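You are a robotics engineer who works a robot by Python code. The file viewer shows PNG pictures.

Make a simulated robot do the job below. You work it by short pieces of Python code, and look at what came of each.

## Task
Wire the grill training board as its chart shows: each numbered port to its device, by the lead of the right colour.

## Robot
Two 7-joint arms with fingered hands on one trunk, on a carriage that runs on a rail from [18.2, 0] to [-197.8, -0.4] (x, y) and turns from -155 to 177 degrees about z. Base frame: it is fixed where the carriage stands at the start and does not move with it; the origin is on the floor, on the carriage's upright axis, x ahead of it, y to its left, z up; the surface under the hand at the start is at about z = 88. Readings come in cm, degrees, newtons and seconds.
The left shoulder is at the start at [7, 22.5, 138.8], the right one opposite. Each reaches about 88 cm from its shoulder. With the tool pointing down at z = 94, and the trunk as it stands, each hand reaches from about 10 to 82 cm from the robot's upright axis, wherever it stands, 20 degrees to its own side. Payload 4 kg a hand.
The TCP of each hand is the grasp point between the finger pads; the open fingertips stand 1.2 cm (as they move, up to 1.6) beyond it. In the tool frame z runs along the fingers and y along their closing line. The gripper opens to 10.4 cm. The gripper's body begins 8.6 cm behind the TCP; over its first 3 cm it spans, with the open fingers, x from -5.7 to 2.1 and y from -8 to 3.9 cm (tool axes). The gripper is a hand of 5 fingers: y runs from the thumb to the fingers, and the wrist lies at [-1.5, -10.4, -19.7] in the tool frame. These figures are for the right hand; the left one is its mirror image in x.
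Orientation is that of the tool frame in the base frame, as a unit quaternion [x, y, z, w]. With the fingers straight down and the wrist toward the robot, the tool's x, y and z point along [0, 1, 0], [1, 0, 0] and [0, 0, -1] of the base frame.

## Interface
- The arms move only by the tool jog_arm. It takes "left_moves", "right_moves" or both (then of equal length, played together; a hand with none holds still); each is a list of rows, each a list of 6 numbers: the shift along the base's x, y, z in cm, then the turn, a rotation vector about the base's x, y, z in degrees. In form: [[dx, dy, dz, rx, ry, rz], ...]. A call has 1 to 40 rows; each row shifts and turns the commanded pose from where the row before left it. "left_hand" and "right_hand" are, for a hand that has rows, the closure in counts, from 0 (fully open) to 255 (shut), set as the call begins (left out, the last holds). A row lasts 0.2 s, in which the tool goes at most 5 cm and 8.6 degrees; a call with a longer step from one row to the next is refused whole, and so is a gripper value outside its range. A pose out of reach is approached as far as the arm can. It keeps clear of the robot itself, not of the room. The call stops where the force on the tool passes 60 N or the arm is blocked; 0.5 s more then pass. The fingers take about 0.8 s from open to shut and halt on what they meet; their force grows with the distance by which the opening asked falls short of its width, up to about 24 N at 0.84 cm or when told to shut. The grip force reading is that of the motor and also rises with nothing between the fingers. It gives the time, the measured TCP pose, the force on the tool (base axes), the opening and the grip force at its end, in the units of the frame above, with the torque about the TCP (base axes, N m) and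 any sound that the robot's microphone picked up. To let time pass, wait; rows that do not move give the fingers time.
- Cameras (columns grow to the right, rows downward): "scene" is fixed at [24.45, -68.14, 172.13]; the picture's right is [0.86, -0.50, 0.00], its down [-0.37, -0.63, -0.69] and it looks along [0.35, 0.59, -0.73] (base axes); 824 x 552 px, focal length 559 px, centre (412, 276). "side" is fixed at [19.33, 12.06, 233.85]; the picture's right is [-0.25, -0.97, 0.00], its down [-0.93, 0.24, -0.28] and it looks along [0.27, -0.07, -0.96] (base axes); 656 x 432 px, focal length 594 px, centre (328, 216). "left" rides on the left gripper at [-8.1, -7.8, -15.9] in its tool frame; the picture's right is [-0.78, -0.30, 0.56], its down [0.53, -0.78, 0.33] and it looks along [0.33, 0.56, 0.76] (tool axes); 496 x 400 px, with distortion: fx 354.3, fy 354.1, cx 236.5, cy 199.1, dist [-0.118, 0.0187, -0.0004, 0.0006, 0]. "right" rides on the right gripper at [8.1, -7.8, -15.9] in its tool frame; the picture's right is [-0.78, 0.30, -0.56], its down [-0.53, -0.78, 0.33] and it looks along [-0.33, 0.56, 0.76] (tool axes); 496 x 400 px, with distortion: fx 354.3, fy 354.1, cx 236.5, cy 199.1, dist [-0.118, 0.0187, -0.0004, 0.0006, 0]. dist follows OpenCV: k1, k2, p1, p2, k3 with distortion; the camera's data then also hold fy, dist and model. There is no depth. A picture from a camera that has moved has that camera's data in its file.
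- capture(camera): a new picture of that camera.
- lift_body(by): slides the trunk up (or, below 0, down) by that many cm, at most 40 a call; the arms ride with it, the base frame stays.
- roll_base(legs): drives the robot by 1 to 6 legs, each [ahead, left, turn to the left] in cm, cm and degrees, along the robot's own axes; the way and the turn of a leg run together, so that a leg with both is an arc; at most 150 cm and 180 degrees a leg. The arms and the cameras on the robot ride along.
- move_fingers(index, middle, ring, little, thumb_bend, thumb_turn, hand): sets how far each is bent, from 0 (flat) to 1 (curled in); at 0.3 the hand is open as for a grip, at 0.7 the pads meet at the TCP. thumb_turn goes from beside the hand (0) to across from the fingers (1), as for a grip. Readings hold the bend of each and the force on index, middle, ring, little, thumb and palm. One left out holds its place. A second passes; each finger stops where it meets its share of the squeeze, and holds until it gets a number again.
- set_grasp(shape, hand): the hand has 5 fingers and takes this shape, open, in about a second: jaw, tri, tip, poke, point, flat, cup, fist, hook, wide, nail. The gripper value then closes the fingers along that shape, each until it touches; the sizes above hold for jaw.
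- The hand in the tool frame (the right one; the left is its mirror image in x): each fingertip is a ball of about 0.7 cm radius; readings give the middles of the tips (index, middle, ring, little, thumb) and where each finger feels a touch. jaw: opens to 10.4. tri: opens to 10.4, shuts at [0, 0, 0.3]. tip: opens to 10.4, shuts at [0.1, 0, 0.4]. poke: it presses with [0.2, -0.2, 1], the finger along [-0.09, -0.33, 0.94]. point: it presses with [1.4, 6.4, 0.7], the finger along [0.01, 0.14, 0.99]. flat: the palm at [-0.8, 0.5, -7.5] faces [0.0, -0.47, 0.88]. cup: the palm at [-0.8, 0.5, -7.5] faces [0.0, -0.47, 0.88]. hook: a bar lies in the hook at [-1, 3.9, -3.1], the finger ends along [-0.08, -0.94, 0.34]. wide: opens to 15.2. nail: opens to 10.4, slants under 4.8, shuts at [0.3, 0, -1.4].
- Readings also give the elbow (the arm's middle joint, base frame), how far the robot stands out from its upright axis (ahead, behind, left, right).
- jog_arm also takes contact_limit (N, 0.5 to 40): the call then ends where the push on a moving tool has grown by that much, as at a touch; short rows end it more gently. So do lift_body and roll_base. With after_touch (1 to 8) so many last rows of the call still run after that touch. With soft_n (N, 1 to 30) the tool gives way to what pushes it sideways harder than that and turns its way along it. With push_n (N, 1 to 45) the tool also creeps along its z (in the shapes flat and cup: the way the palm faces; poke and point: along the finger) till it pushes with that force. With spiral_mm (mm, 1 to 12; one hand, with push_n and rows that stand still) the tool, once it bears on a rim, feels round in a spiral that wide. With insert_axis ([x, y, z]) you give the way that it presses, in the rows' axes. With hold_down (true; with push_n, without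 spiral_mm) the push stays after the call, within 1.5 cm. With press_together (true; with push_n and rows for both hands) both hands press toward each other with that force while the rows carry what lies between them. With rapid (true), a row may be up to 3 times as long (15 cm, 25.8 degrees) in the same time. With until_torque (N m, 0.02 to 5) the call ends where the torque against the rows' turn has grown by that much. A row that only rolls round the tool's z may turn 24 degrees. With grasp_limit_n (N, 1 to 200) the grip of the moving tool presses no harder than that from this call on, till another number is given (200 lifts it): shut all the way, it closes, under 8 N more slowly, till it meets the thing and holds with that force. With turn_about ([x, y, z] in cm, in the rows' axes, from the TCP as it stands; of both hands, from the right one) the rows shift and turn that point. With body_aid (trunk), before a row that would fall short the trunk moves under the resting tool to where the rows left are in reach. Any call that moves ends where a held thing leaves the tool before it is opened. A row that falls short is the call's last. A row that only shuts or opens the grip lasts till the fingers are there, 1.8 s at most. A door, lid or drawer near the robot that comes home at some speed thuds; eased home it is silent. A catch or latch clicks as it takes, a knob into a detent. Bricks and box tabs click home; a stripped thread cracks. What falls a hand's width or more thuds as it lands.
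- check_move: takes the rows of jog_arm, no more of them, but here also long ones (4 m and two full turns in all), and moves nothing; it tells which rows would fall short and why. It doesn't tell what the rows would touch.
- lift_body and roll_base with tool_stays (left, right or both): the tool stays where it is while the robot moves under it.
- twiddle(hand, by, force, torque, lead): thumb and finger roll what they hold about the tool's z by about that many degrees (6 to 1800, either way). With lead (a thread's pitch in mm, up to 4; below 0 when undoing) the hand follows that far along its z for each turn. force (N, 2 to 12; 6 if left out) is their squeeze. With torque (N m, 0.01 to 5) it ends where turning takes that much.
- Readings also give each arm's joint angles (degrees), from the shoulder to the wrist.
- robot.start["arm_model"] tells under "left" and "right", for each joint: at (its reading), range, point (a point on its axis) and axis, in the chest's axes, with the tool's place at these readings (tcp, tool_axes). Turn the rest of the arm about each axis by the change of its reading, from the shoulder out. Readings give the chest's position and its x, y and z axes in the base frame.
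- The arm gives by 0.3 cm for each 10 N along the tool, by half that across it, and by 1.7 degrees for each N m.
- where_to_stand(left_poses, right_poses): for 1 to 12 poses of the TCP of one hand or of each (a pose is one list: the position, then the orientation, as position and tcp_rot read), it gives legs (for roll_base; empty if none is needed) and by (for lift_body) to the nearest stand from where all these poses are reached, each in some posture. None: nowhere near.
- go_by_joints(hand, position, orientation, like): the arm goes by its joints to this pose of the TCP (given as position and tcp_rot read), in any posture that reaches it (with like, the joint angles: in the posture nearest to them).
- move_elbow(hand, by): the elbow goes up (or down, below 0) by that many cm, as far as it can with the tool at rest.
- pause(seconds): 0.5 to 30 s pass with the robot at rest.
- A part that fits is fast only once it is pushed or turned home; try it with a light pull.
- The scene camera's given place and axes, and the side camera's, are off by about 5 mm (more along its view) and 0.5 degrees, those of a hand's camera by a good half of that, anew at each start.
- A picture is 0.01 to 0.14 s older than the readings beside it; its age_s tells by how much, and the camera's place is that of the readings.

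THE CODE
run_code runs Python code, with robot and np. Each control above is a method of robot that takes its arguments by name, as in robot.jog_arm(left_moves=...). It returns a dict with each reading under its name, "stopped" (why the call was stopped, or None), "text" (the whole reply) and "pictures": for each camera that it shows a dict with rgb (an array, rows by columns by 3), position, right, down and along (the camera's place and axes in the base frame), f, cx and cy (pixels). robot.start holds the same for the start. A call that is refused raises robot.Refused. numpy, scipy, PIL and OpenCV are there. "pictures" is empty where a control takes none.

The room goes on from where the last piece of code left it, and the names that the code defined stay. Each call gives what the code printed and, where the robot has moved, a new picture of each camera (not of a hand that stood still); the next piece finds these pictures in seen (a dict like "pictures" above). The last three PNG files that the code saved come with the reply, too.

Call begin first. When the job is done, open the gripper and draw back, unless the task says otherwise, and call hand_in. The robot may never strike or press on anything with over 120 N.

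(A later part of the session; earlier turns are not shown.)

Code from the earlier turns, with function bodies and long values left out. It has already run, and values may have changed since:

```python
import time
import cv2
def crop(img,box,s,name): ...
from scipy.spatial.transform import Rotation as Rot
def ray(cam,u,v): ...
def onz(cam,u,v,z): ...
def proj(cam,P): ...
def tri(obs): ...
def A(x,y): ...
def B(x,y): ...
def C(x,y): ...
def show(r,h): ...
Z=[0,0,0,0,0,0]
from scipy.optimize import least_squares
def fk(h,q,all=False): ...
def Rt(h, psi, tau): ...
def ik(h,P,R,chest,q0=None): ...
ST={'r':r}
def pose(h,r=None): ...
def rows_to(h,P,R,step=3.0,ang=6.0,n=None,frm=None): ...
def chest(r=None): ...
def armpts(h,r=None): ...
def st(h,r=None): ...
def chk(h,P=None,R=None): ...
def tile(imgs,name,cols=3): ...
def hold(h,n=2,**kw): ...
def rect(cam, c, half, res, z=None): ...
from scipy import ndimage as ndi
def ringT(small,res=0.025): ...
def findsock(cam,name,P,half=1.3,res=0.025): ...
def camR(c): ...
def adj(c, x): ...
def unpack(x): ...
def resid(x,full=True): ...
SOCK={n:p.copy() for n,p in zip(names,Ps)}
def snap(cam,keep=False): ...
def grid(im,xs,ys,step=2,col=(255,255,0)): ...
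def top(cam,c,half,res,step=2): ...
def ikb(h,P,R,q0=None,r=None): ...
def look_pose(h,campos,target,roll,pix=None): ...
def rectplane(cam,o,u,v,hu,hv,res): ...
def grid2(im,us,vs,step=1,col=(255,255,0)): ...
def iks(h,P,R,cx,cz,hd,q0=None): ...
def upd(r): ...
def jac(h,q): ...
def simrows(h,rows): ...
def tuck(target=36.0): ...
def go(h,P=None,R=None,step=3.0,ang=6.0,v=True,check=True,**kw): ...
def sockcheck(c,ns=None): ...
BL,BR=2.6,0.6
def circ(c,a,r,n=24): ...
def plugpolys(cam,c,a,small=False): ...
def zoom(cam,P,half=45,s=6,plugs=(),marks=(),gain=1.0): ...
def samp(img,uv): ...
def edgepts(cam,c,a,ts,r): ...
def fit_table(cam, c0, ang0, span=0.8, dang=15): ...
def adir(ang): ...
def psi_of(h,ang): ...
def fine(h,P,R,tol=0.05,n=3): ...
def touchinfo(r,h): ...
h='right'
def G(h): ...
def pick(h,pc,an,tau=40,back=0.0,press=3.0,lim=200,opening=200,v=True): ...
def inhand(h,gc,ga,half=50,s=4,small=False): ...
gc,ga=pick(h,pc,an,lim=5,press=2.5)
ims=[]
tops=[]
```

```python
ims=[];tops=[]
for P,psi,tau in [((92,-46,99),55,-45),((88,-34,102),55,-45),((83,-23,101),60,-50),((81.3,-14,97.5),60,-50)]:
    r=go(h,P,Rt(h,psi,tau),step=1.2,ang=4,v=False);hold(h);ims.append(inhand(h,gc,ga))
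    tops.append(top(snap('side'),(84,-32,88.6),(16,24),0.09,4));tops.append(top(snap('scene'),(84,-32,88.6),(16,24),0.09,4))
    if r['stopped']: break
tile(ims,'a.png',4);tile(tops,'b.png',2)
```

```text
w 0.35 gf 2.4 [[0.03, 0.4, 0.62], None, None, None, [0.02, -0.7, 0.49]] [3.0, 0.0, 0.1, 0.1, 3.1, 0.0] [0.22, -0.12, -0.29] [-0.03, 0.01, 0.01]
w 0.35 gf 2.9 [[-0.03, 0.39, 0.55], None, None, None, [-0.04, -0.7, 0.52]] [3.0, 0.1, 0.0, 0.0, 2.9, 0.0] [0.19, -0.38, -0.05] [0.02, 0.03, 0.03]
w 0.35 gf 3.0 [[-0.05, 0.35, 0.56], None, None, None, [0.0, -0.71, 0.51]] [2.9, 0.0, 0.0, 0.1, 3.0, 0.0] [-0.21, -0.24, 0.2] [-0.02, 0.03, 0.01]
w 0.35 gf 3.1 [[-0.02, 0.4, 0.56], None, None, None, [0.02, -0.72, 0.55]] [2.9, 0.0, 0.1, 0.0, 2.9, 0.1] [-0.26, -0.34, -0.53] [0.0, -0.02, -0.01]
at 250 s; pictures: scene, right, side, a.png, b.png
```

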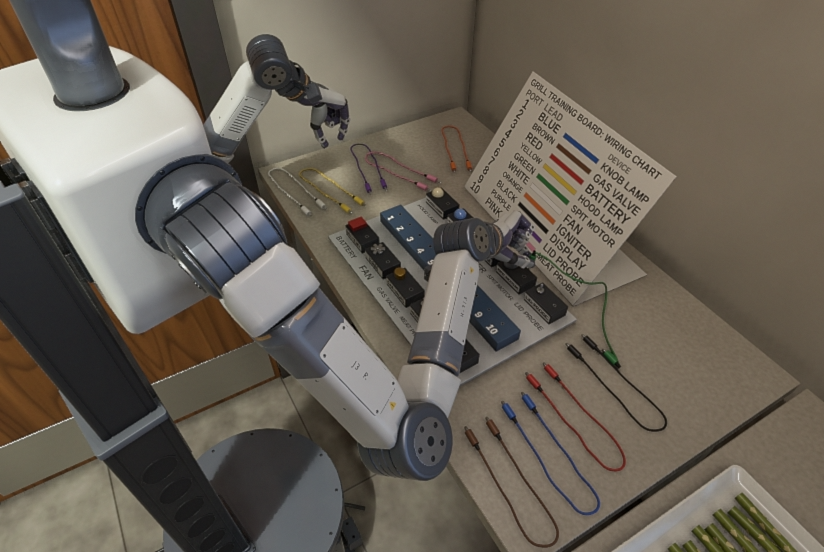

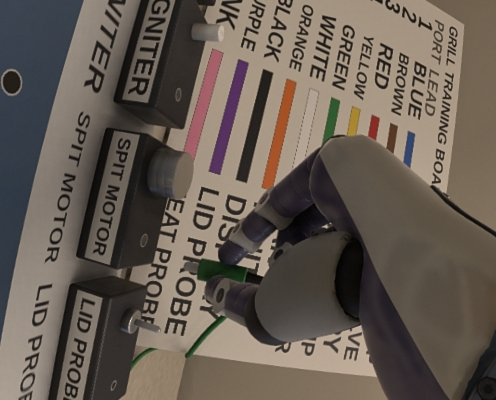

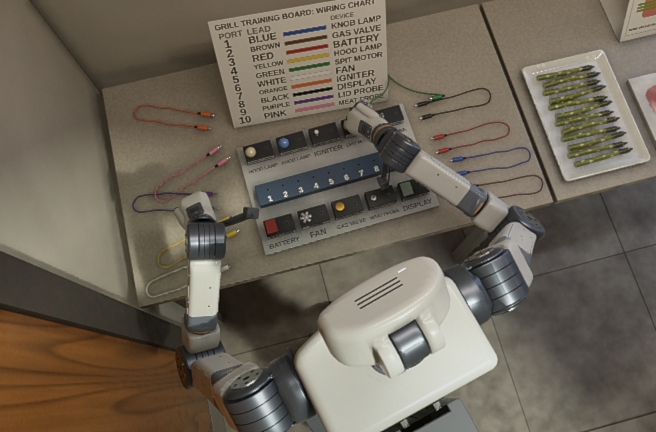

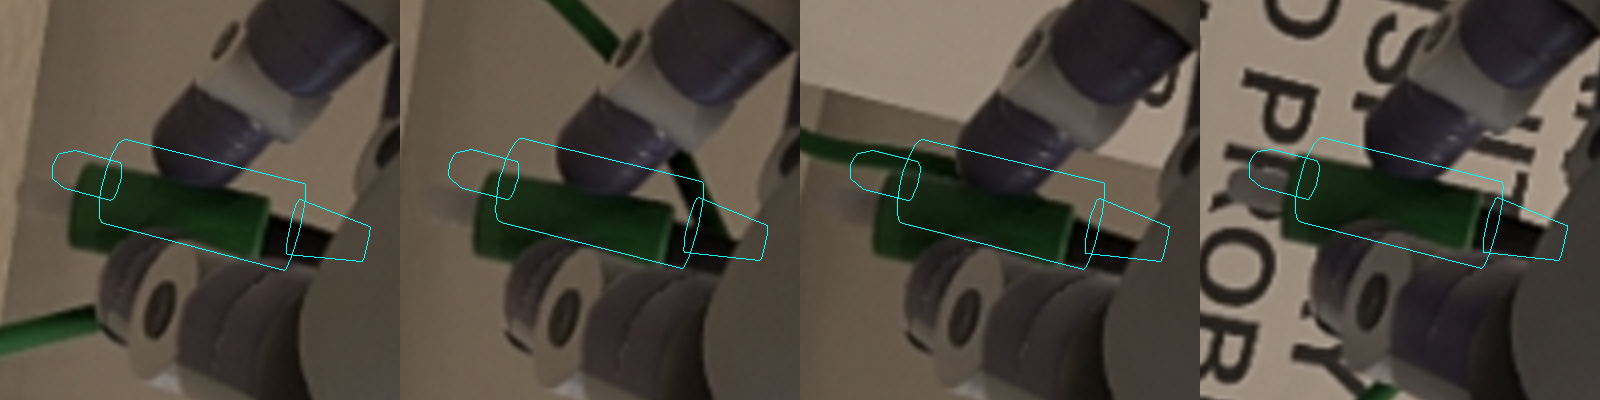

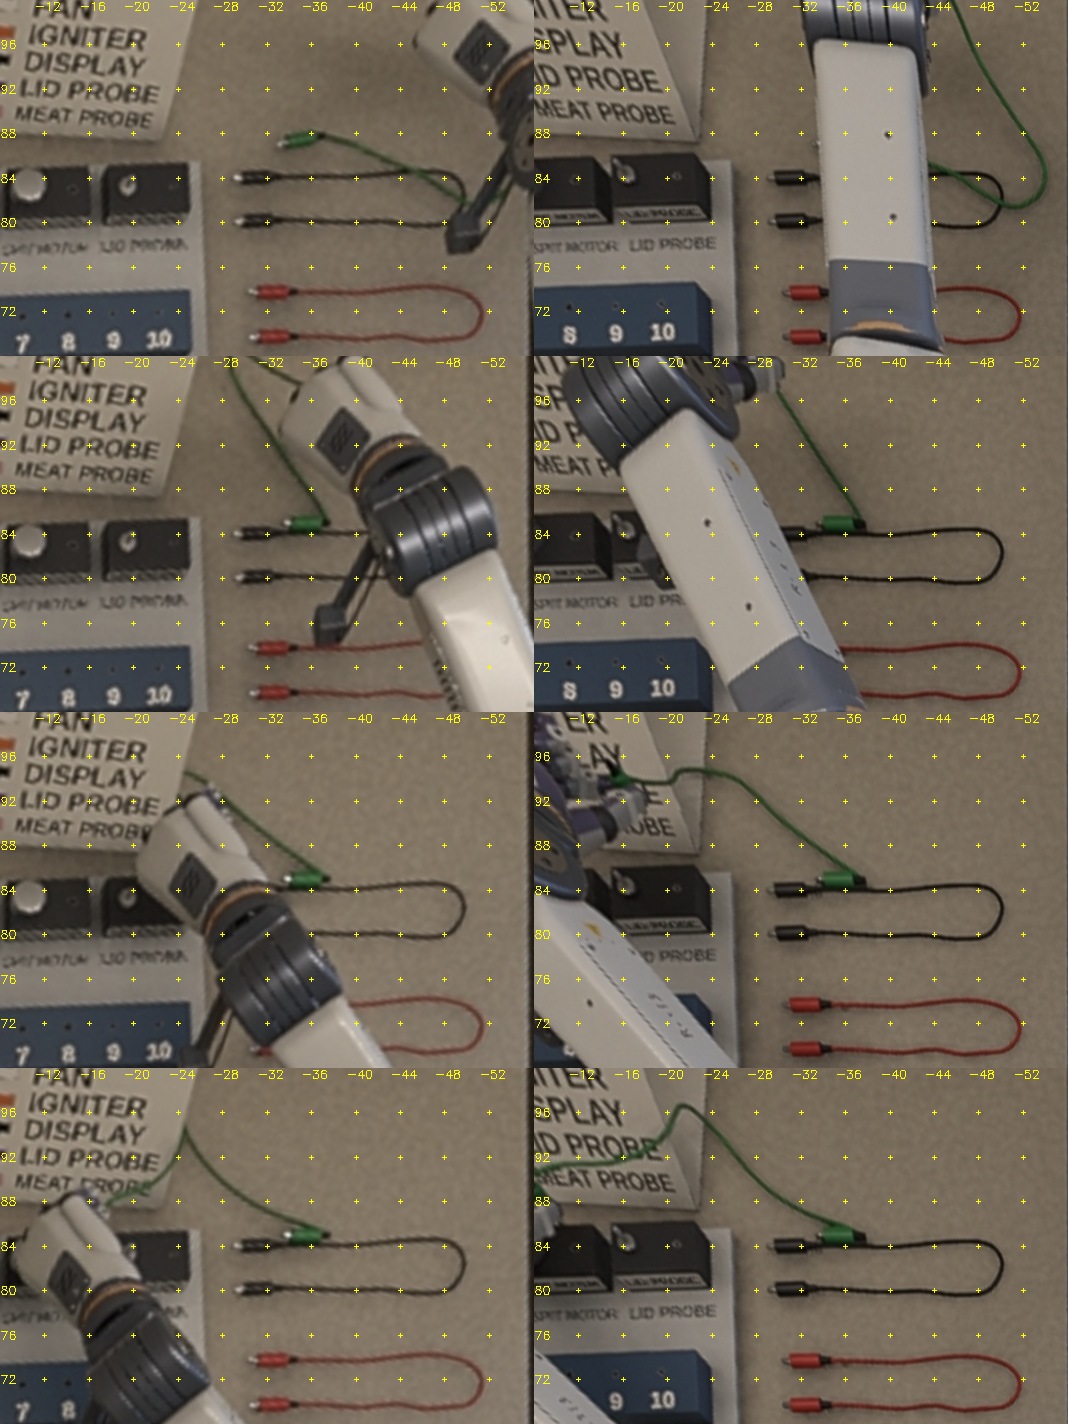

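```python
tg=np.array([81.3,-14,96.5])
for cp in [(66,24,108),(72,26,108)]:
  for roll in range(-60,61,30):
    P,R=look_pose('left',np.array(cp,float),tg,roll,pix=(340,170));print(cp,roll,P,R[:,2],*ikb('left',P,R))
```

```text
(66, 24, 108) -60 [72.57  9.76 95.88] [-0.17 -0.93 -0.32] [ 27.09  13.46 -28.    69.56 101.18 -55.79 -10.88] 0.0001383608657251754 [ 34.16  34.1  101.91] [65.96 30.81 99.54]
(66, 24, 108) -30 [76.06 10.76 97.21] [-0.08 -0.83 -0.55] [ 35.39  10.8  -27.48  59.96 104.44 -61.71 -42.65] 0.00017813327929856948 [ 38.56  33.54 104.4 ] [ 70.48  31.88 102.02]
(66, 24, 108) 0 [ 78.63  10.92 100.1 ] [ 0.1  -0.71 -0.69] [ 41.89  10.21 -29.41  57.41 105.78 -65.25 -68.83] 0.00021079932392418209 [ 41.44  33.78 106.86] [ 73.43  31.75 106.38]
(66, 24, 108) 30 [ 79.58  10.19 103.79] [ 0.34 -0.61 -0.72] [ 45.18  11.77 -32.83  63.19 105.29 -65.91 -90.18] 0.00022200071303173053 [ 42.43  34.85 108.31] [ 74.03  30.45 111.45]
(66, 24, 108) 60 [ 78.66   8.76 107.27] [ 0.58 -0.55 -0.61] [  45.65   14.88  -36.4    74.58  102.41  -64.38 -108.77] 0.00024599439439413544 [ 41.93  36.49 108.7 ] [ 72.1   28.34 115.87]
(72, 26, 108) -60 [75.53 10.74 95.85] [-0.31 -0.91 -0.27] [ 39.11   8.84 -28.91  48.25 105.62 -68.   -15.41] 0.00026639136653869625 [ 40.54  32.77 105.66] [71.96 32.55 99.33]
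(72, 26, 108) -30 [79.23 11.33 96.8 ] [-0.24 -0.83 -0.51] [ 51.58   2.22 -24.75  26.25 105.3  -76.36 -52.94] 0.001976750597662801 [ 46.38  30.23 111.03] [ 76.8   33.1  101.33]
(72, 26, 108) 0 [82.07 11.23 99.43] [-0.06 -0.74 -0.67] [ 63.94  -3.32 -11.48   7.5   92.72 -83.15 -87.44] 0.2708604315384461 [ 50.49  28.25 117.59] [ 79.85  32.66 105.51]
(72, 26, 108) 30 [ 83.29  10.48 103.03] [ 0.19 -0.66 -0.72] [  61.62    0.38  -29.45   24.1   107.08  -82.   -104.47] 0.003024478545287766 [ 49.56  29.69 116.11] [ 81.06  31.47 110.43]
(72, 26, 108) 60 [ 82.55   9.27 106.64] [ 0.44 -0.63 -0.64] [  57.3     6.69  -36.56   46.45  109.43  -77.9  -119.6 ] 0.0005955053048104035 [ 47.46  32.83 113.77] [ 79.34  29.73 115.09]
at 250 s; pictures: none, as the robot has not moved
```

```python
P,R=look_pose('left',np.array([65,23,109.]),tg,15,pix=(340,170))
go('left',P,R);hold('left')
COL={'green':(45,95,45),'red':(150,40,35),'blue':(50,75,135),'brown':(95,55,40),'yellow':(160,130,40),'orange':(165,75,30),'purple':(85,40,110),'pink':(180,105,115),'white':(190,185,170),'black':(35,32,30)}
def feat(img):
    img=img.astype(np.float32);s_=img.sum(2,keepdims=True)+30
    return np.concatenate([(img+10)/s_,np.log(s_)],2)
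def colness(cam,col):
    f=feat(cam['rgb'])
    if col=='white': return np.clip((f[...,3]-5.0)/1.3,0,1)
    if col=='black': return np.clip((6.0-f[...,3])/1.4,0,1)
    t=feat(np.array(COL[col],np.uint8).reshape(1,1,3))[0,0,:3];g=np.array([0.375,0.335,0.29])
    d=t-g;u=(f[...,:3]-g)@d/(d@d);perp=np.linalg.norm((f[...,:3]-g)-u[...,None]*d,axis=2)/np.linalg.norm(d)
    return np.clip(u-0.8*perp,0,1.0)
def silh(cam,c,a,eps):
    w=c-cam['position'];w/=np.linalg.norm(w);n=np.cross(a,w);n/=np.linalg.norm(n);e=np.cross(n,a);e*=-np.sign(e@w)
    ts=np.linspace(-1.15,1.15,14);I=[];O=[];sa=max(0.3,np.sqrt(1-(a@w)**2))
    for s_ in(1,-1):
        L=c+np.outer(ts,a);I.append(L+s_*(BR-eps)*n);O.append(L+s_*(BR+eps)*n)
        side=np.sign(-s_*(a@w));ph=np.radians(np.linspace(-55,55,8) if side<0 else [-62,-55,-48,-41,41,48,55,62])
        rim=BR*(np.outer(np.sin(ph),n)+np.outer(np.cos(ph),e)*(-side))
        I.append(c+s_*(BL/2-eps/sa)*a+rim);O.append(c+s_*(BL/2+eps/sa)*a+rim)
    return proj(cam,np.concatenate(I)),proj(cam,np.concatenate(O))
def fit_plug(cams,col,c0,a0,sig=0.35,siga=8,prior=None,n=400):
    from scipy.optimize import minimize
    ms=[ndi.gaussian_filter(colness(c,col),0.4) for c in cams]
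    u=np.cross(a0,[0.3,0.5,0.1]);u/=np.linalg.norm(u);v=np.cross(a0,u)
    def dec(x):
        a=a0+np.radians(x[3])*u+np.radians(x[4])*v;return c0+x[:3],a/np.linalg.norm(a)
    def parts(x,k=1.0):
        c,a=dec(x);out=[]
        for cam,m in zip(cams,ms):
            px=np.linalg.norm(c-cam['position'])/cam['f'];I,O=silh(cam,c,a,min(0.3,1.0*px*k))
            d=ndi.map_coordinates(m,I[:,::-1].T,order=1)-ndi.map_coordinates(m,O[:,::-1].T,order=1)
            out.append(d.sum())
        return out
    def cost(x,k=1.0):
        c,a=dec(x);return -sum(parts(x,k))+(prior(c,a) if prior else 0)+0.05*((x[:3]/sig)**2).sum()+0.05*((x[3:]/siga)**2).sum()
    rng=np.random.default_rng(0);cand=[rng.normal(size=5)*[sig,sig,sig,siga,siga]*0.7 for _ in range(n)]+[np.zeros(5)]
    cand.sort(key=lambda x:cost(x,2.5));best=None
    for x in cand[:3]:
        for k,sx in[(2.5,1),(1.0,0.4),(1.0,0.3)]:
            s_=minimize(cost,x,args=(k,),method='Nelder-Mead',options=dict(initial_simplex=x+sx*np.r_[np.zeros((1,5)),np.diag([.15,.15,.15,4,4])],xatol=.01,fatol=.005,maxfev=500));x=s_.x
        if best is None or s_.fun<best.fun: best=s_
    return (*dec(best.x),np.round(parts(best.x),1))
def zoomcm(cam,P,cm=3.0,size=400,plugs=(),marks=(),gain=1.3):
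    px=np.linalg.norm(P-cam['position'])/cam['f'];half=int(round(cm/px));s=size/(2*half)
    uv=proj(cam,P);M=np.array([[s,0,size/2-uv[0]*s],[0,s,size/2-uv[1]*s]],float)
    im=cv2.warpAffine(cam['rgb'],M,(size,size),flags=cv2.INTER_CUBIC);im=np.clip(im*gain,0,255).astype(np.uint8)
    T=lambda uv:(np.atleast_2d(uv)@M[:,:2].T+M[:,2])
    for pg in plugs:
        for poly in plugpolys(cam,*pg): cv2.polylines(im,[np.round(T(poly)).astype(np.int32)],True,(0,255,255),1)
    for m in marks: cv2.drawMarker(im,tuple(int(round(x)) for x in T(proj(cam,m))[0]),(255,0,255),0,9,1)
    return im
cs=[snap(n) for n in['right','left','scene']];p,Rn=pose(h)
t0=time.time()
c_,a_,sc_=fit_plug(cs[:2],'green',p+Rn@(gc+[0,-0.15,0]),Rn@ga);print(c_,a_,sc_,Rn.T@(c_-p),Rn.T@a_,time.time()-t0)
tile([zoomcm(c,c_,3,450,[(c_,a_)],[SOCK['spit']]) for c in cs],'a.png');print([sockcheck(c) for c in cs[:2]])
```

```text
left p [ 78.77  10.13 102.5 ] z [ 0.24 -0.63 -0.74] y [ 0.24 -0.7   0.67] F [-0.7, 0.7, 0.2] w 2.58 gf 0.1 q [41.0, 9.0, -26.0, 65.1, 97.2, -66.8, -75.2] elb [41.38, 32.95, 106.32] stop: None
[ 81.85 -14.73  96.94] [-0.23 -0.02 -0.97] [12.1  4.8] [-0.04 -0.3   0.93] [ 0.87 -0.13  0.48] 2.3557519912719727
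[[('lid', [0.22, -0.06])], [('p4', [-0.1, 0.05]), ('p5', [-0.1, 0.04]), ('p6', [-0.12, 0.01]), ('p7', [-0.12, 0.01]), ('knob', [-0.1, 0.02])]]
at 256 s; pictures: scene, left, side, a.png
```

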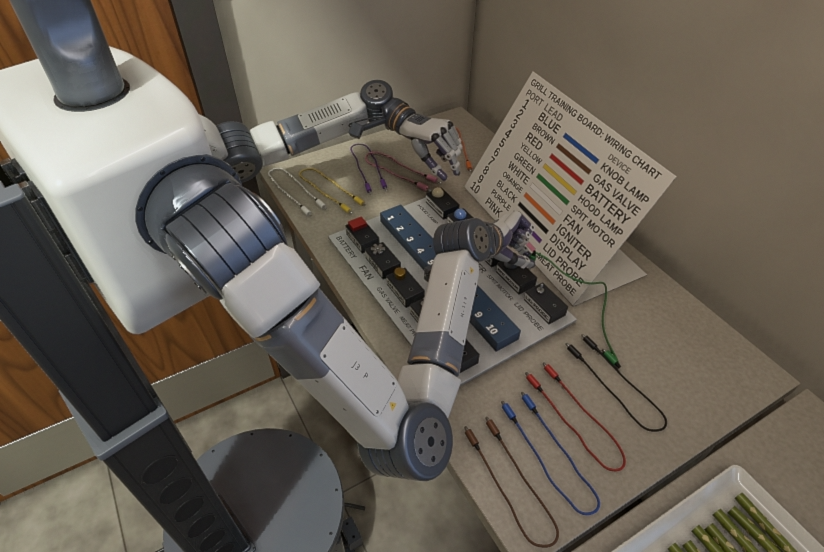

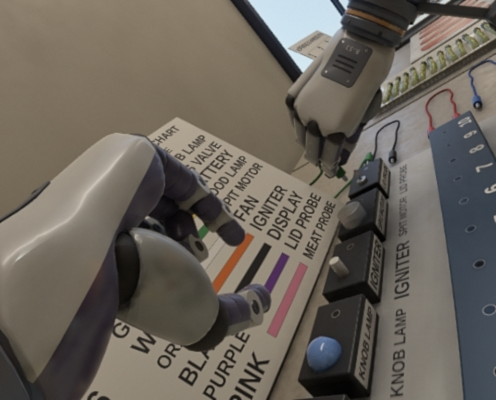

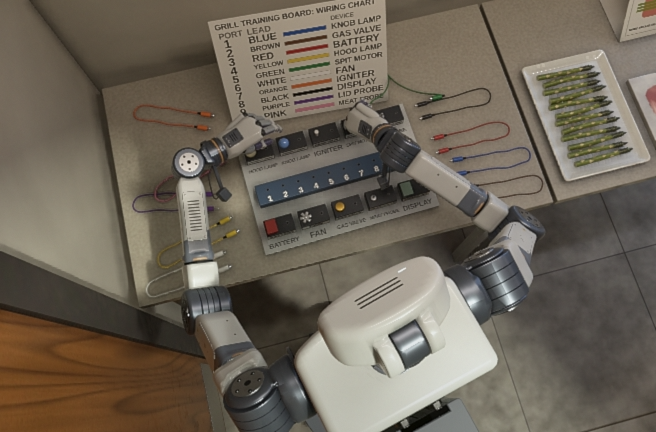

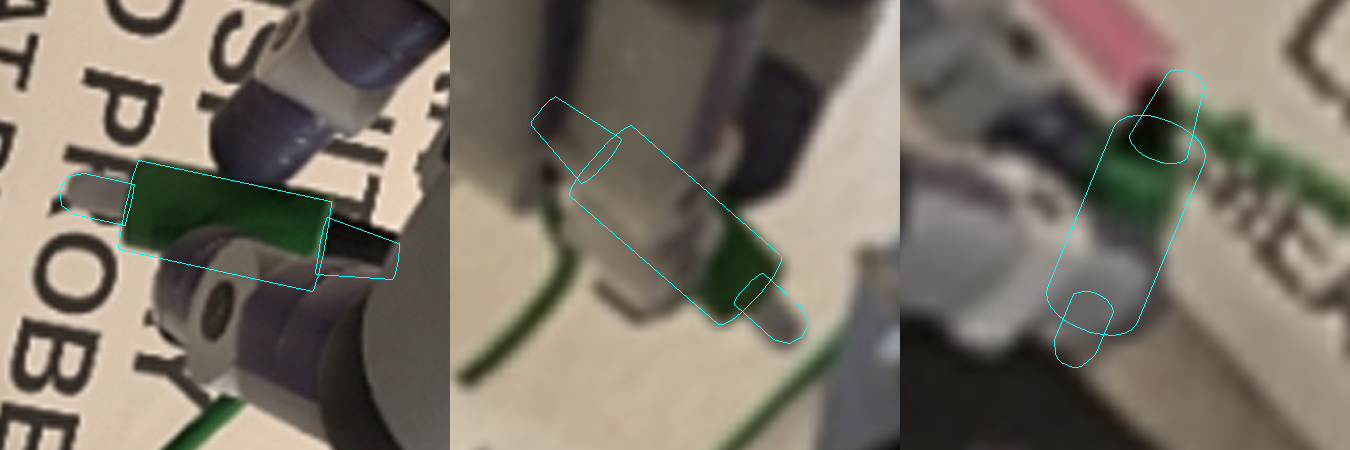

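```python
def refine(cam,near=None):
    # small turn/shift of a camera so that the seen sockets land on their places
    obs=[]
    for n,P in SOCK.items():
        if n in FILLED: continue
        d=cam['position']-P;el=d[2]/np.linalg.norm(d)
        if el<0.2: continue
        f=findsock(cam,n,P,half=1.0 if el>0.4 else 1.3)
        if f and f[1]>0.62 and np.linalg.norm(f[0]-proj(cam,P))<0.25*cam['f']/np.linalg.norm(d)+1: obs.append((P,f[0]))
    if not obs: cam['nref']=0;return cam
    f=lambda x: np.r_[np.concatenate([(proj(adj(cam,x),P)-uv)/0.3 for P,uv in obs]),x/np.array([.05,.05,.05,.15,.15,.15])]
    s_=least_squares(f,np.zeros(6),loss='soft_l1');c=adj(cam,s_.x);c['nref']=len(obs);return c
FILLED=set()
def pinsil(cam,c,a,eps,small):
    pl,pr=(1.4,0.175) if small else (0.95,0.275)
    w=c-cam['position'];w/=np.linalg.norm(w);n=np.cross(a,w);n/=np.linalg.norm(n);m=np.cross(w,n);m*=np.sign(m@a)
    t0=0.15+BR*abs(a@w)/max(0.3,np.sqrt(1-(a@w)**2))*(1 if a@w>0 else 0)
    ts=np.linspace(min(t0,pl-pr),pl-pr,5);ph=np.radians(np.linspace(-70,70,6))
    base=np.r_[c+np.outer(BL/2+ts,a),c+np.outer(BL/2+ts,a),np.tile(c+(BL/2+pl-pr)*a,(6,1))]
    nn=np.r_[np.tile(n,(5,1)),np.tile(-n,(5,1)),np.outer(np.sin(ph),n)+np.outer(np.cos(ph),m)]
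    tb=np.linspace(0.25,0.9,4);rb=0.38-0.14*tb
    base2=np.r_[c-np.outer(BL/2+tb,a),c-np.outer(BL/2+tb,a)];nn2=np.r_[np.tile(n,(4,1)),np.tile(-n,(4,1))];rb=np.r_[rb,rb][:,None]
    return proj(cam,base+nn*max(pr-eps,0.02)),proj(cam,base+nn*(pr+eps)),proj(cam,base2+nn2*np.maximum(rb-eps,0.02)),proj(cam,base2+nn2*(rb+eps))
def fit_plug(cams,col,c0,a0,sig=0.3,siga=8,prior=None,n=250):
    from scipy.optimize import minimize
    small=col in('purple','pink')
    ms=[ndi.gaussian_filter(colness(c,col),0.4) for c in cams];Ls=[np.log(c['rgb'].astype(np.float32).mean(2)+15) for c in cams]
    u=np.cross(a0,[0.3,0.5,0.1]);u/=np.linalg.norm(u);v=np.cross(a0,u)
    mc=lambda m,I: ndi.map_coordinates(m,I[:,::-1].T,order=1)
    def dec(x):
        a=a0+np.radians(x[3])*u+np.radians(x[4])*v;return c0+x[:3],a/np.linalg.norm(a)
    def parts(x,k=1.0):
        c,a=dec(x);out=[]
        for cam,m,L in zip(cams,ms,Ls):
            px=np.linalg.norm(c-cam['position'])/cam['f'];I,O=silh(cam,c,a,min(0.3,1.0*px*k))
            Ip,Op,Ib,Ob=pinsil(cam,c,a,min(0.2,px*k),small)
            out.append([(mc(m,I)-mc(m,O)).sum(),0.6*np.tanh(np.abs(mc(L,Ip)-mc(L,Op))/0.4).sum(),0.5*np.tanh((mc(L,Ob)-mc(L,Ib))/0.8).sum()])
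        return np.array(out)
    def cost(x,k=1.0):
        c,a=dec(x);return -parts(x,k).sum()+(prior(c,a) if prior else 0)+0.05*((x[:3]/sig)**2).sum()+0.2*((x[3:]/siga)**2).sum()
    rng=np.random.default_rng(0);cand=[rng.normal(size=5)*[sig,sig,sig,siga,siga]*0.6 for _ in range(n)]+[np.zeros(5)]
    cand.sort(key=lambda x:cost(x,2.5));best=None
    for x in cand[:3]:
        for k,sx in[(2.5,1),(1.0,0.4),(1.0,0.3)]:
            s_=minimize(cost,x,args=(k,),method='Nelder-Mead',options=dict(initial_simplex=x+sx*np.r_[np.zeros((1,5)),np.diag([.15,.15,.15,4,4])],xatol=.02,fatol=.01,maxfev=400));x=s_.x
        if best is None or s_.fun<best.fun: best=s_
    return (*dec(best.x),np.round(parts(best.x),1).tolist())
def pinchpt(h,n=3):
    T=[]
    for k in range(n):
        t=hold(h,1).get(h+'_touch')
        if t and t[0] is not None and t[4] is not None: T.append([t[0],t[4]])
    return np.mean(T,0)
T=pinchpt(h,4);print(T);p,Rn=pose(h);pm=p+Rn@T.mean(0)
cs=[refine(snap(n)) for n in['right','left']]+[snap('scene')];print([c.get('nref') for c in cs])
prior=lambda c,a: 0.5*(np.linalg.norm(np.cross(pm-c,a))/0.1)**2
for sub in [cs[:2],cs,cs[:1]]:
    c_,a_,sc_=fit_plug(sub,'green',pm,Rn@ga,prior=prior);print(c_,a_,'tip',c_+2.25*a_,sc_,Rn.T@(c_-p),Rn.T@a_)
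    if len(sub)==3: tile([zoomcm(c,c_,3,450,[(c_,a_)],[SOCK['spit']]) for c in cs],'a.png')
```

```text
[[-0.01  0.41  0.62]
 [ 0.02 -0.69  0.47]]
[2, 5, None]
[ 81.7  -14.67  96.95] [-0.06 -0.01 -1.  ] tip [ 81.58 -14.71  94.7 ] [[10.5, 7.2, 0.6], [3.9, 8.1, -0.3]] [ 0.06 -0.32  0.79] [ 0.79 -0.04  0.61]
[ 81.75 -14.7   96.94] [-0.07 -0.03 -1.  ] tip [ 81.6  -14.77  94.69] [[11.2, 6.2, 1.0], [4.1, 8.2, -0.4], [5.7, 5.2, 3.4]] [ 0.03 -0.32  0.84] [ 0.79 -0.06  0.61]
[ 81.63 -14.69  96.96] [-0.15 -0.04 -0.99] tip [ 81.3  -14.77  94.73] [[10.8, 6.5, 1.4]] [ 0.08 -0.37  0.74] [ 0.83 -0.11  0.55]
at 257 s; pictures: scene, side, a.png
```

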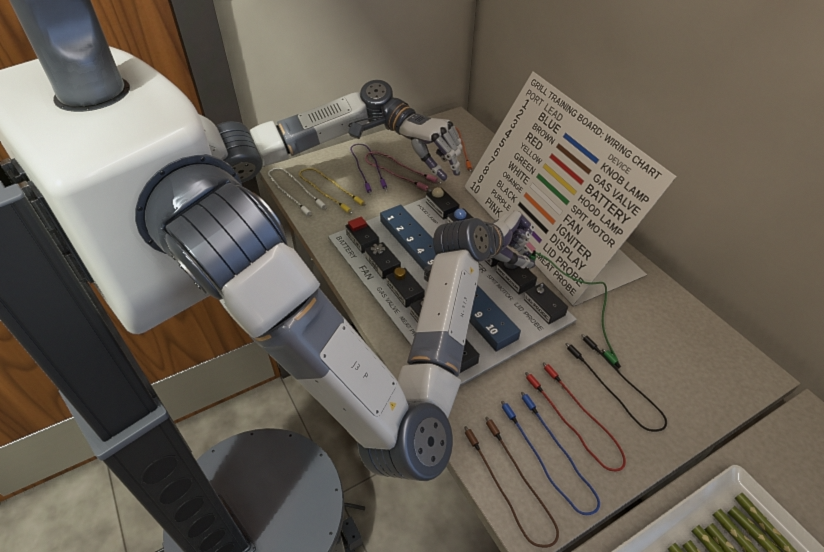

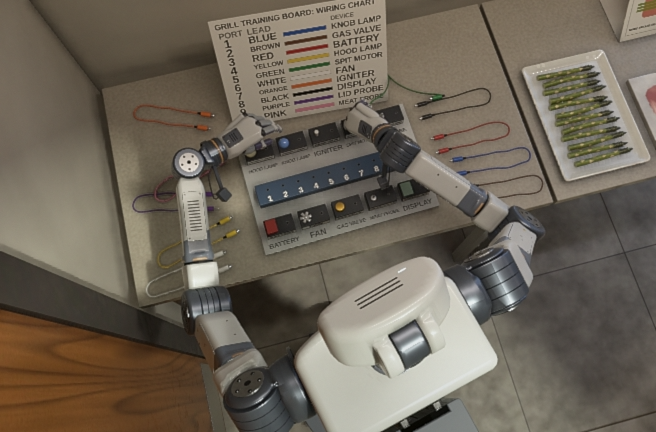

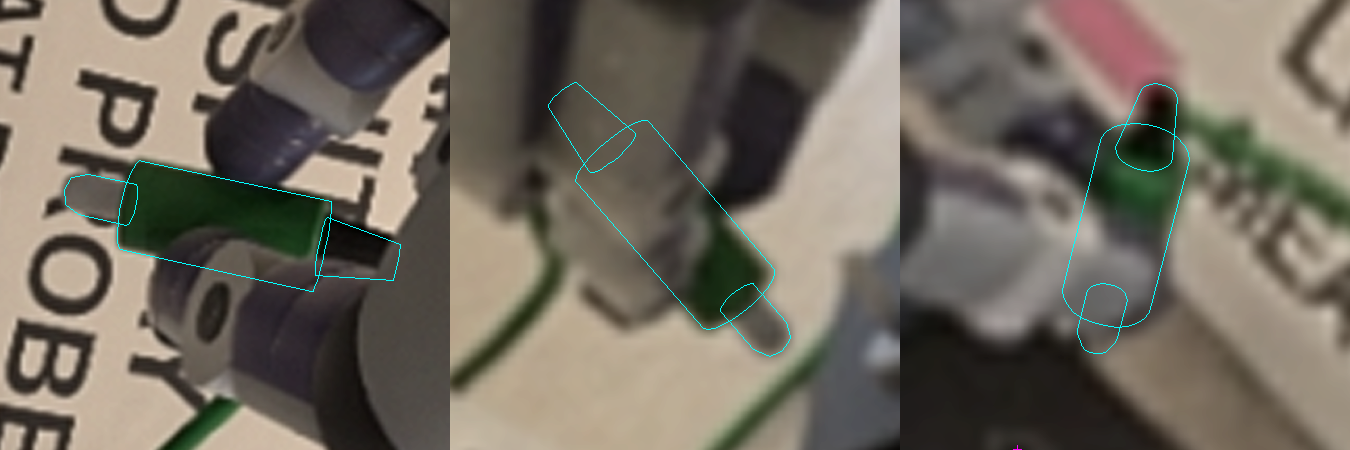

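```python
def other(h): return 'left' if h=='right' else 'right'
def tiplen(col): return BL/2+(1.4 if col in('purple','pink') else 0.95)
HELD={}
def measure(h,col,cams=None,sock=None,v=True,sig=0.25,siga=5):
    T=pinchpt(h,3);p,Rn=pose(h);pm=p+Rn@T.mean(0)
    cams=cams or [h,other(h)]
    cs=[refine(snap(n)) if n in('left','right') else snap(n) for n in cams]
    gc,ga=HELD[h];c0=p+Rn@gc;a0=Rn@ga
    prior=lambda c,a: 0.5*(np.linalg.norm(np.cross(pm-c,a))/0.15)**2
    c,a,sc=fit_plug(cs,col,c0,a0,sig=sig,siga=siga,prior=prior)
    HELD[h]=(Rn.T@(c-p),Rn.T@a);tip=c+a*tiplen(col)
    if v: print('meas tip',tip,'axis',a,'' if sock is None else ('off',tip-SOCK[sock]),sc,'nref',[c_.get('nref') for c_ in cs],'tool',*HELD[h],'gf',ST['r'][h+'_grip_force'])
    small=col in('purple','pink')
    ims=[zoomcm(k,c+a*0.7,3,330,[(c,a,small)],[SOCK[sock]] if sock else []) for k in cs]
    return c,a,tip,ims
def align(h,col,sock,c,a,dz,turn=True):
    p,Rn=pose(h);tip=c+a*tiplen(col)
    ax=np.cross(a,[0,0,-1.]);dR=Rot.from_rotvec(ax).as_matrix() if turn else np.eye(3)
    P=SOCK[sock]+[0,0,dz]-dR@(tip-p)
    rows=rows_to(h,P,dR@Rn,0.6,2)
    upd(robot.jog_arm(**{h+'_moves':rows+[Z]*2}))
HELD['right']=(np.array([0.05,-0.32,0.8]),np.array([0.79,-0.05,0.61]))
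align(h,'green','spit',np.array([81.72,-14.68,96.95]),np.array([-0.06,-0.02,-0.998]),0.45)
c_,a_,tip,ims=measure(h,'green',['right','left','scene'],'spit');tile(ims,'a.png')
```

```text
meas tip [ 81.43 -14.02  92.39] axis [-0.03 -0.01 -1.  ] ('off', array([-0.02, -0.09,  0.39])) [[11.4, 8.7, 1.0], [3.5, 7.7, 0.5], [6.1, 5.2, 3.1]] nref [2, 6, None] tool [-0.08 -0.3   0.82] [ 0.8  -0.07  0.59] gf 3.2
at 259 s; pictures: scene, right, side, a.png
```

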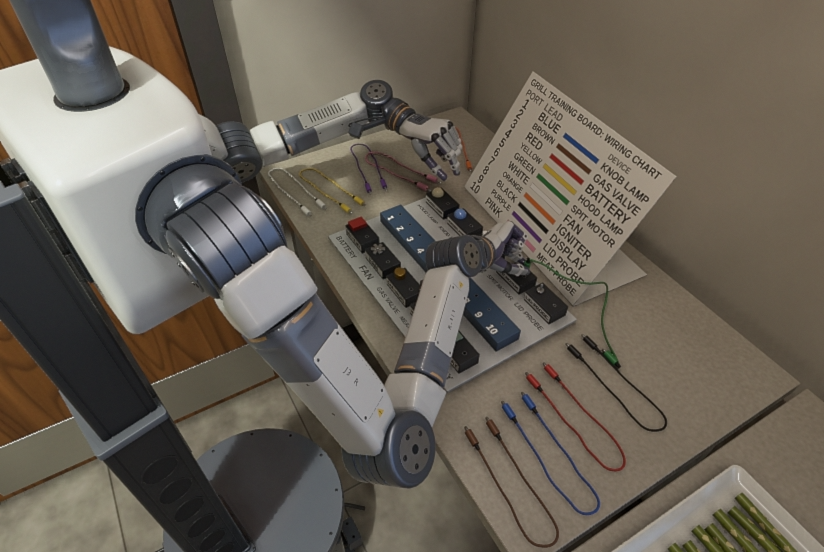

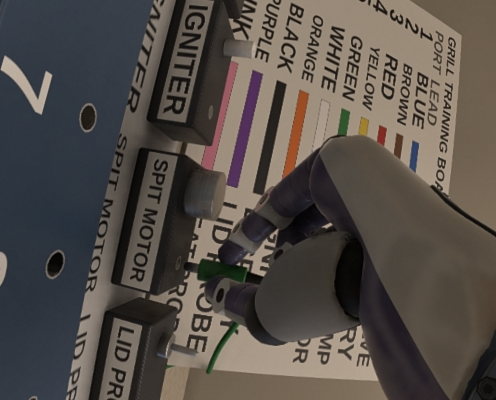

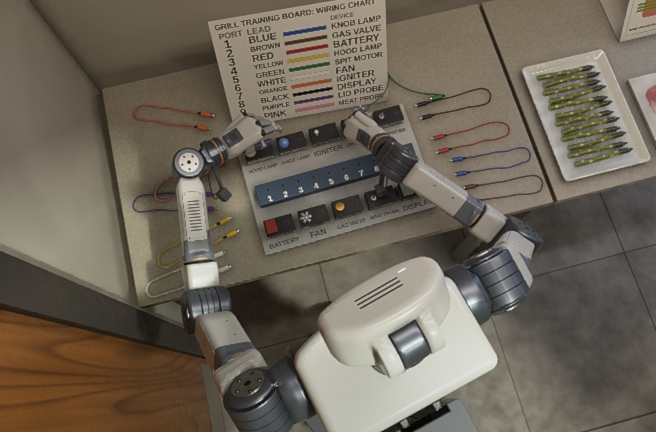

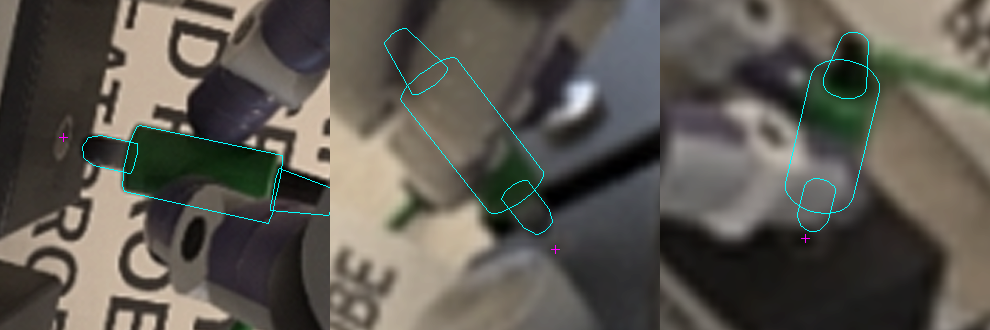

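```python
upd(robot.jog_arm(right_moves=[[0.02,0.08,0,0,0,0],Z]))
z0=pose(h)[0][2]
for k in range(12):
    r=upd(robot.jog_arm(right_moves=[[0,0,-0.15,0,0,0],Z,Z,Z]));F=np.array(r['right_mean force'])
    print(k,round(pose(h)[0][2]-z0,2),F,r['right_grip_force'],r.get('right_touch'))
    if F[2]>2.5 or r['stopped']: break
c_,a_,tip,ims=measure(h,'green',['right','left','scene'],'spit',sig=0.4);tile(ims,'a.png')
```

```text
0 -0.09 [ 0.09  0.04 -0.21] 2.9 [[0.04, 0.33, 0.63], None, None, None, [-0.04, -0.72, 0.49]]
1 -0.37 [ 0.17  0.   -0.38] 2.7 [[0.05, 0.44, 0.6], None, None, None, [-0.14, -0.71, 0.49]]
2 -0.4 [ 0.18 -0.03  0.28] 2.7 [[0.02, 0.38, 0.56], None, None, None, [-0.13, -0.71, 0.5]]
3 -0.58 [-0.02  0.31  1.75] 2.9 [[-0.01, 0.4, 0.59], None, None, None, [-0.12, -0.65, 0.45]]
4 -0.73 [0.16 0.19 2.78] 5.9 [[0.02, 0.43, 0.62], None, None, None, [-0.13, -0.78, 0.69]]
meas tip [ 81.46 -13.94  91.85] axis [-0.06 -0.03 -1.  ] ('off', array([ 0.  , -0.01, -0.15])) [[10.0, 6.0, 0.9], [4.2, 8.6, 0.2], [6.2, 6.1, 3.4]] nref [2, 5, None] tool [-0.22 -0.4   0.75] [ 0.81 -0.1   0.57] gf 6.0
at 265 s; pictures: scene, right, side, a.png
```

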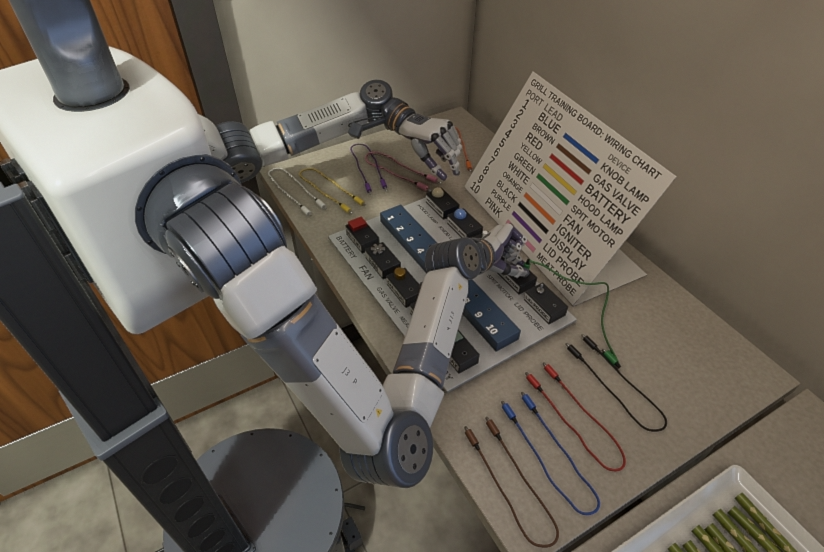

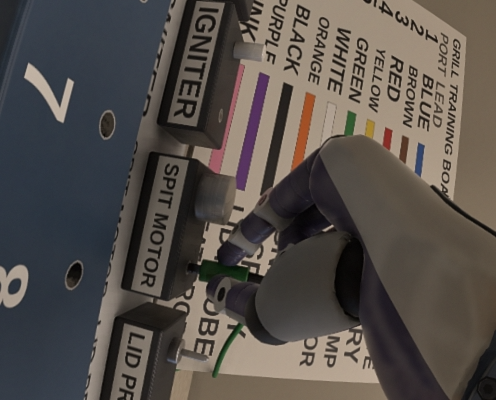

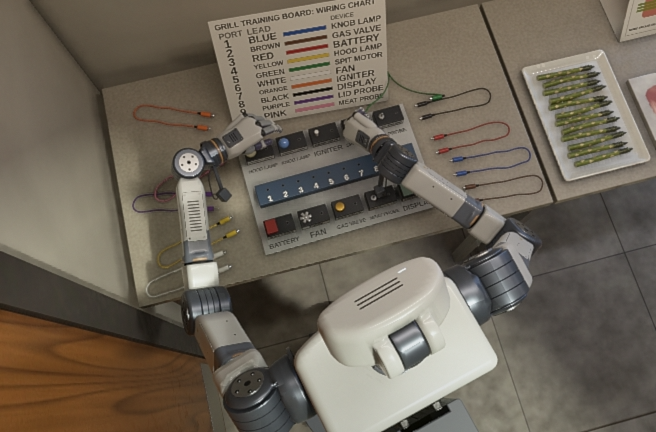

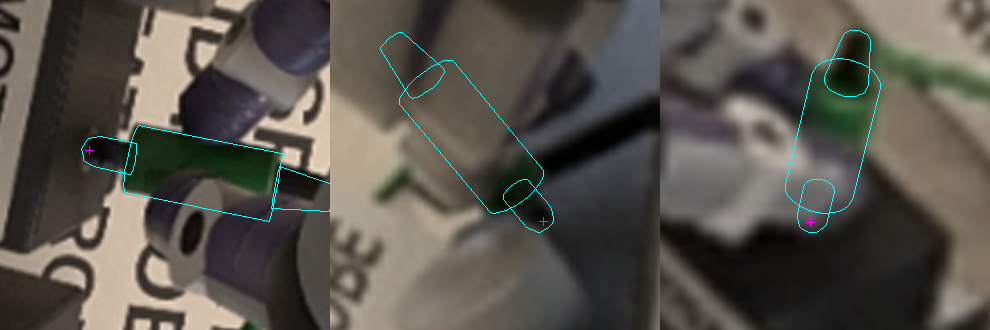

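```python
for k in range(6):
    r=upd(robot.jog_arm(right_moves=[[0,0,-0.15,0,0,0],Z,Z,Z]));F=np.array(r['right_mean force'])
    print(k,round(pose(h)[0][2]-z0,2),F,r['right_grip_force'],r.get('right_touch'))
    if F[2]>6.5 or r['stopped']: break
c_,a_,tip,ims=measure(h,'green',['right','left','scene'],'spit',sig=0.4);tile(ims,'a.png')
```

```text
0 -0.71 [-0.28  0.69  3.5 ] 6.0 [[0.01, 0.34, 0.59], None, None, None, [-0.07, -0.72, 0.58]]
  >> stopped in row 4 (right hand): the held thing left the tool; the commanded pose is now the measured one
1 -1.09 [-0.22  0.27 -0.01] 2.6 None
numpy/_core/fromnumeric.py:3860: RuntimeWarning: Mean of empty slice.
  return _methods._mean(a, axis=axis, dtype=dtype,
numpy/_core/_methods.py:144: RuntimeWarning: invalid value encountered in scalar divide
  ret = ret.dtype.type(ret / rcount)
Traceback (most recent call last):
  File "code39", line 6, in <module>
    c_,a_,tip,ims=measure(h,'green',['right','left','scene'],'spit',sig=0.4);tile(ims,'a.png')
                  ~~~~~~~^^^^^^^^^^^^^^^^^^^^^^^^^^^^^^^^^^^^^^^^^^^^^^^^^^^
  File "code37", line 6, in measure
    T=pinchpt(h,3);p,Rn=pose(h);pm=p+Rn@T.mean(0)
                                        ~~~~~~^^^
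numpy.exceptions.AxisError: axis 0 is out of bounds for array of dimension 0
at 269 s; pictures: scene, right, side
```

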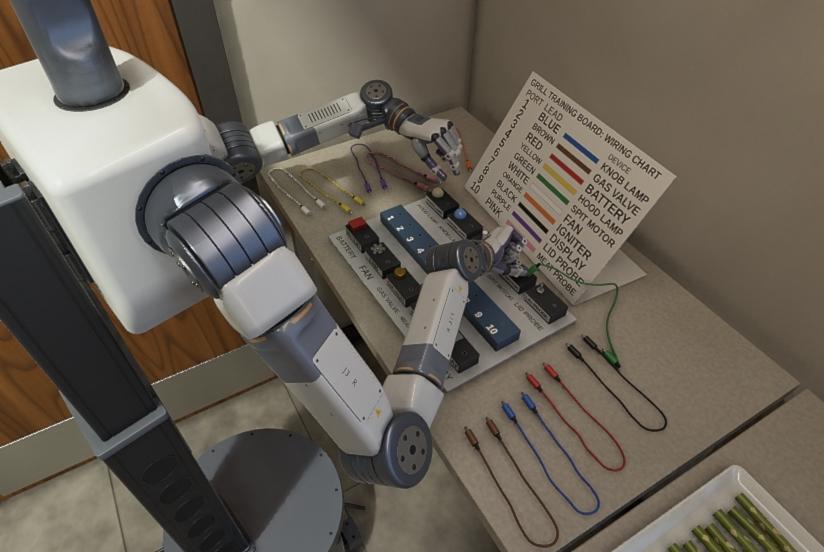

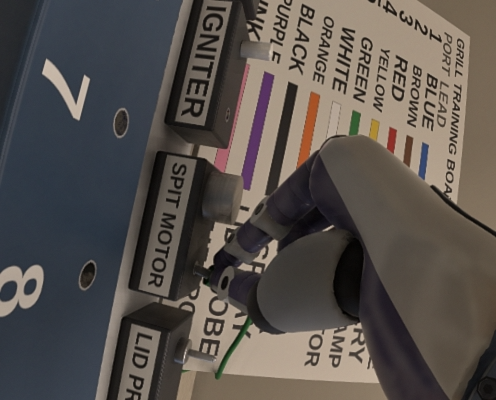

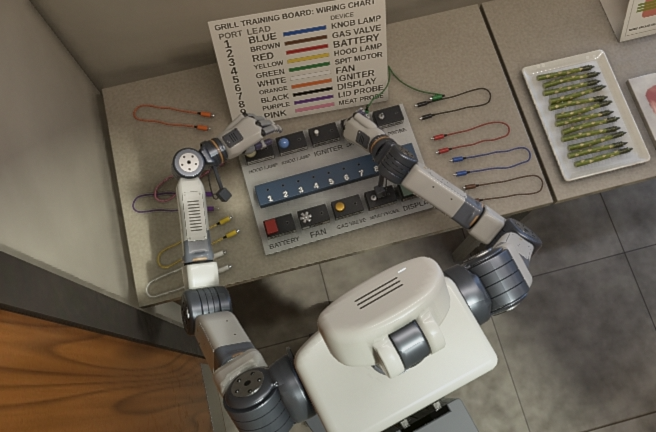

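```python
cs=[refine(snap(n)) for n in['right','left']]+[snap('scene'),snap('side')]
s0=SOCK['spit'];a0=np.array([-0.4,0.15,-0.9]);a0/=np.linalg.norm(a0)
c_,a_,sc_=fit_plug(cs[:3],'green',s0-a0*2.0,a0,sig=0.5,siga=15,prior=lambda c,a:0.5*(np.linalg.norm(np.cross(s0-c,a))/0.1)**2);print(c_,a_,c_+2.25*a_-s0,sc_)
tile([zoomcm(c,s0+[0,0,1.5],4,400,[],[s0],gain=1.6) for c in cs]+[zoomcm(c,s0+[0,0,1.5],4,400,[(c_,a_)],[s0]) for c in cs],'a.png',4)
```

```text
[ 82.52 -14.63  93.86] [-0.46  0.3  -0.83] [ 0.02 -0.02 -0.02] [[2.0, 5.8, 0.1], [2.7, 7.1, 0.6], [14.2, 7.2, 3.2]]
at 269 s; pictures: a.png
```

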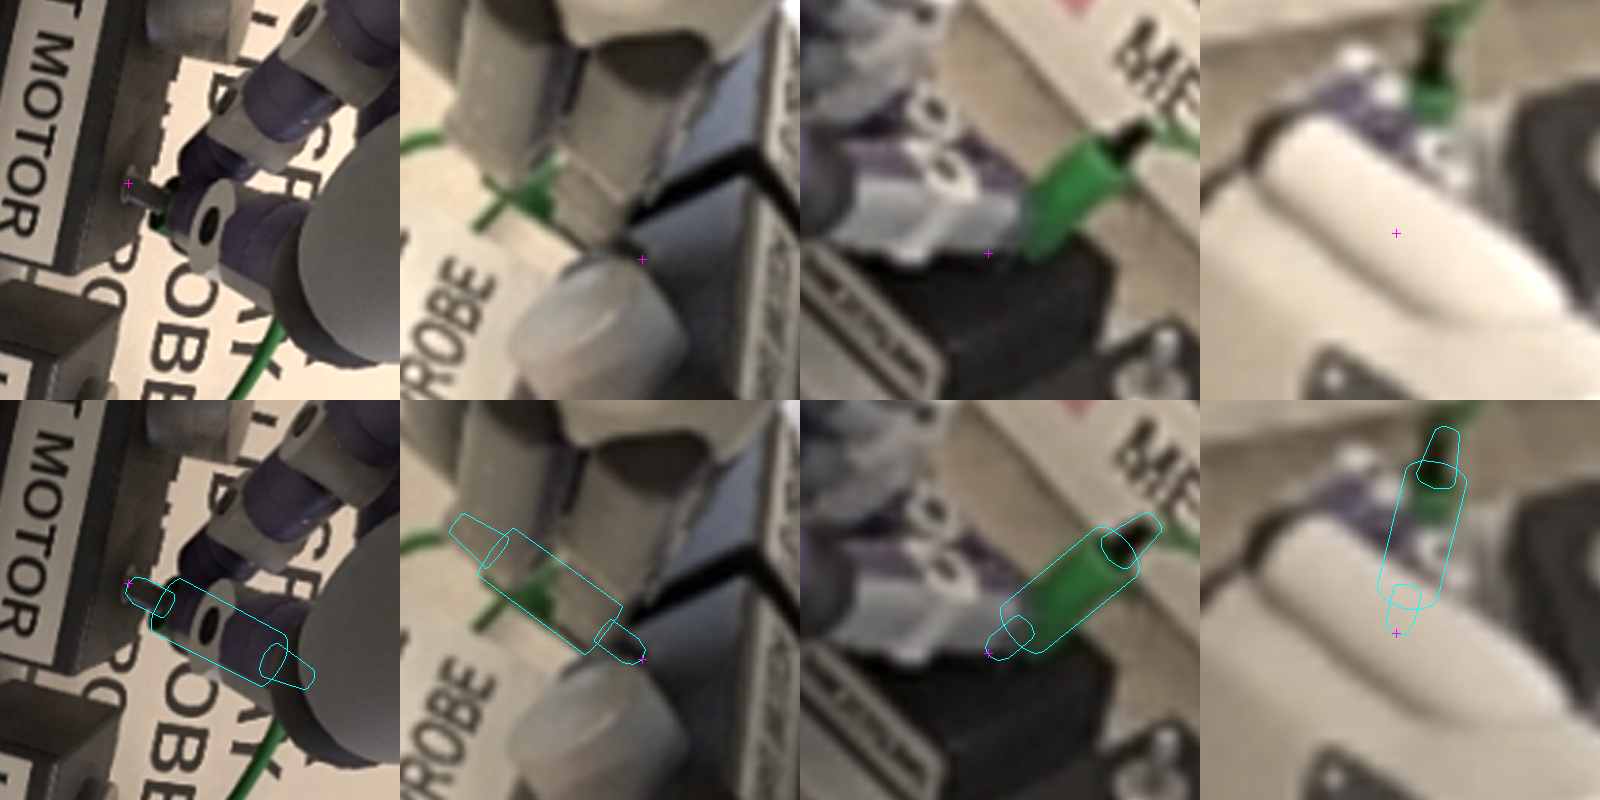

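```python
p,Rn=pose(h)
go(h,p+np.array([-1.7,1.0,1.0]),None,step=0.6,v=False)
go(h,p+np.array([-2.5,1.0,7]),Rt(h,57,-30),step=1.5,v=False,right_hand=190)
go(h,(81.5,-14,103),Rt(h,57,12),step=1.5)
upd(robot.set_grasp(shape='tri',hand='right'));hold(h,5,right_hand=180)
print(ST['r']['right_fingertips'],ST['r']['right_grip_width'])
cs=[refine(snap(n)) for n in['right','left']]+[snap('scene'),snap('side')]
c2,a2,sc_=fit_plug(cs[:3],'green',c_,a_,sig=0.4,siga=10);print(c2,a2,c2+2.25*a2-s0,sc_)
tile([zoomcm(c,s0+[0.5,0,1.5],4,400,[(c2,a2)],[s0],gain=1.5) for c in cs],'a.png',4)
```

```text
right p [ 81.44 -13.97 103.01] z [-0.18  0.12 -0.98] y [0.54 0.84 0.  ] F [0.3, 0.6, -0.1] w 2.52 gf 0.1 q [37.6, 32.4, -9.3, 83.0, 66.6, -91.8, -27.5] elb [52.16, -33.34, 108.92] stop: None
[[0.93, 2.24, 0.33], [-0.85, 2.37, 0.35], [-2.47, -0.75, -5.52], [-3.57, -0.84, -6.15], [-0.03, -2.28, 0.27]] 3.04
[ 82.51 -14.64  93.72] [-0.54  0.34 -0.77] [-0.16  0.06 -0.01] [[6.9, 8.5, -0.1], [15.6, 6.5, 3.5], [0.0, 4.9, 0.0]]
at 277 s; pictures: scene, right, side, a.png
```

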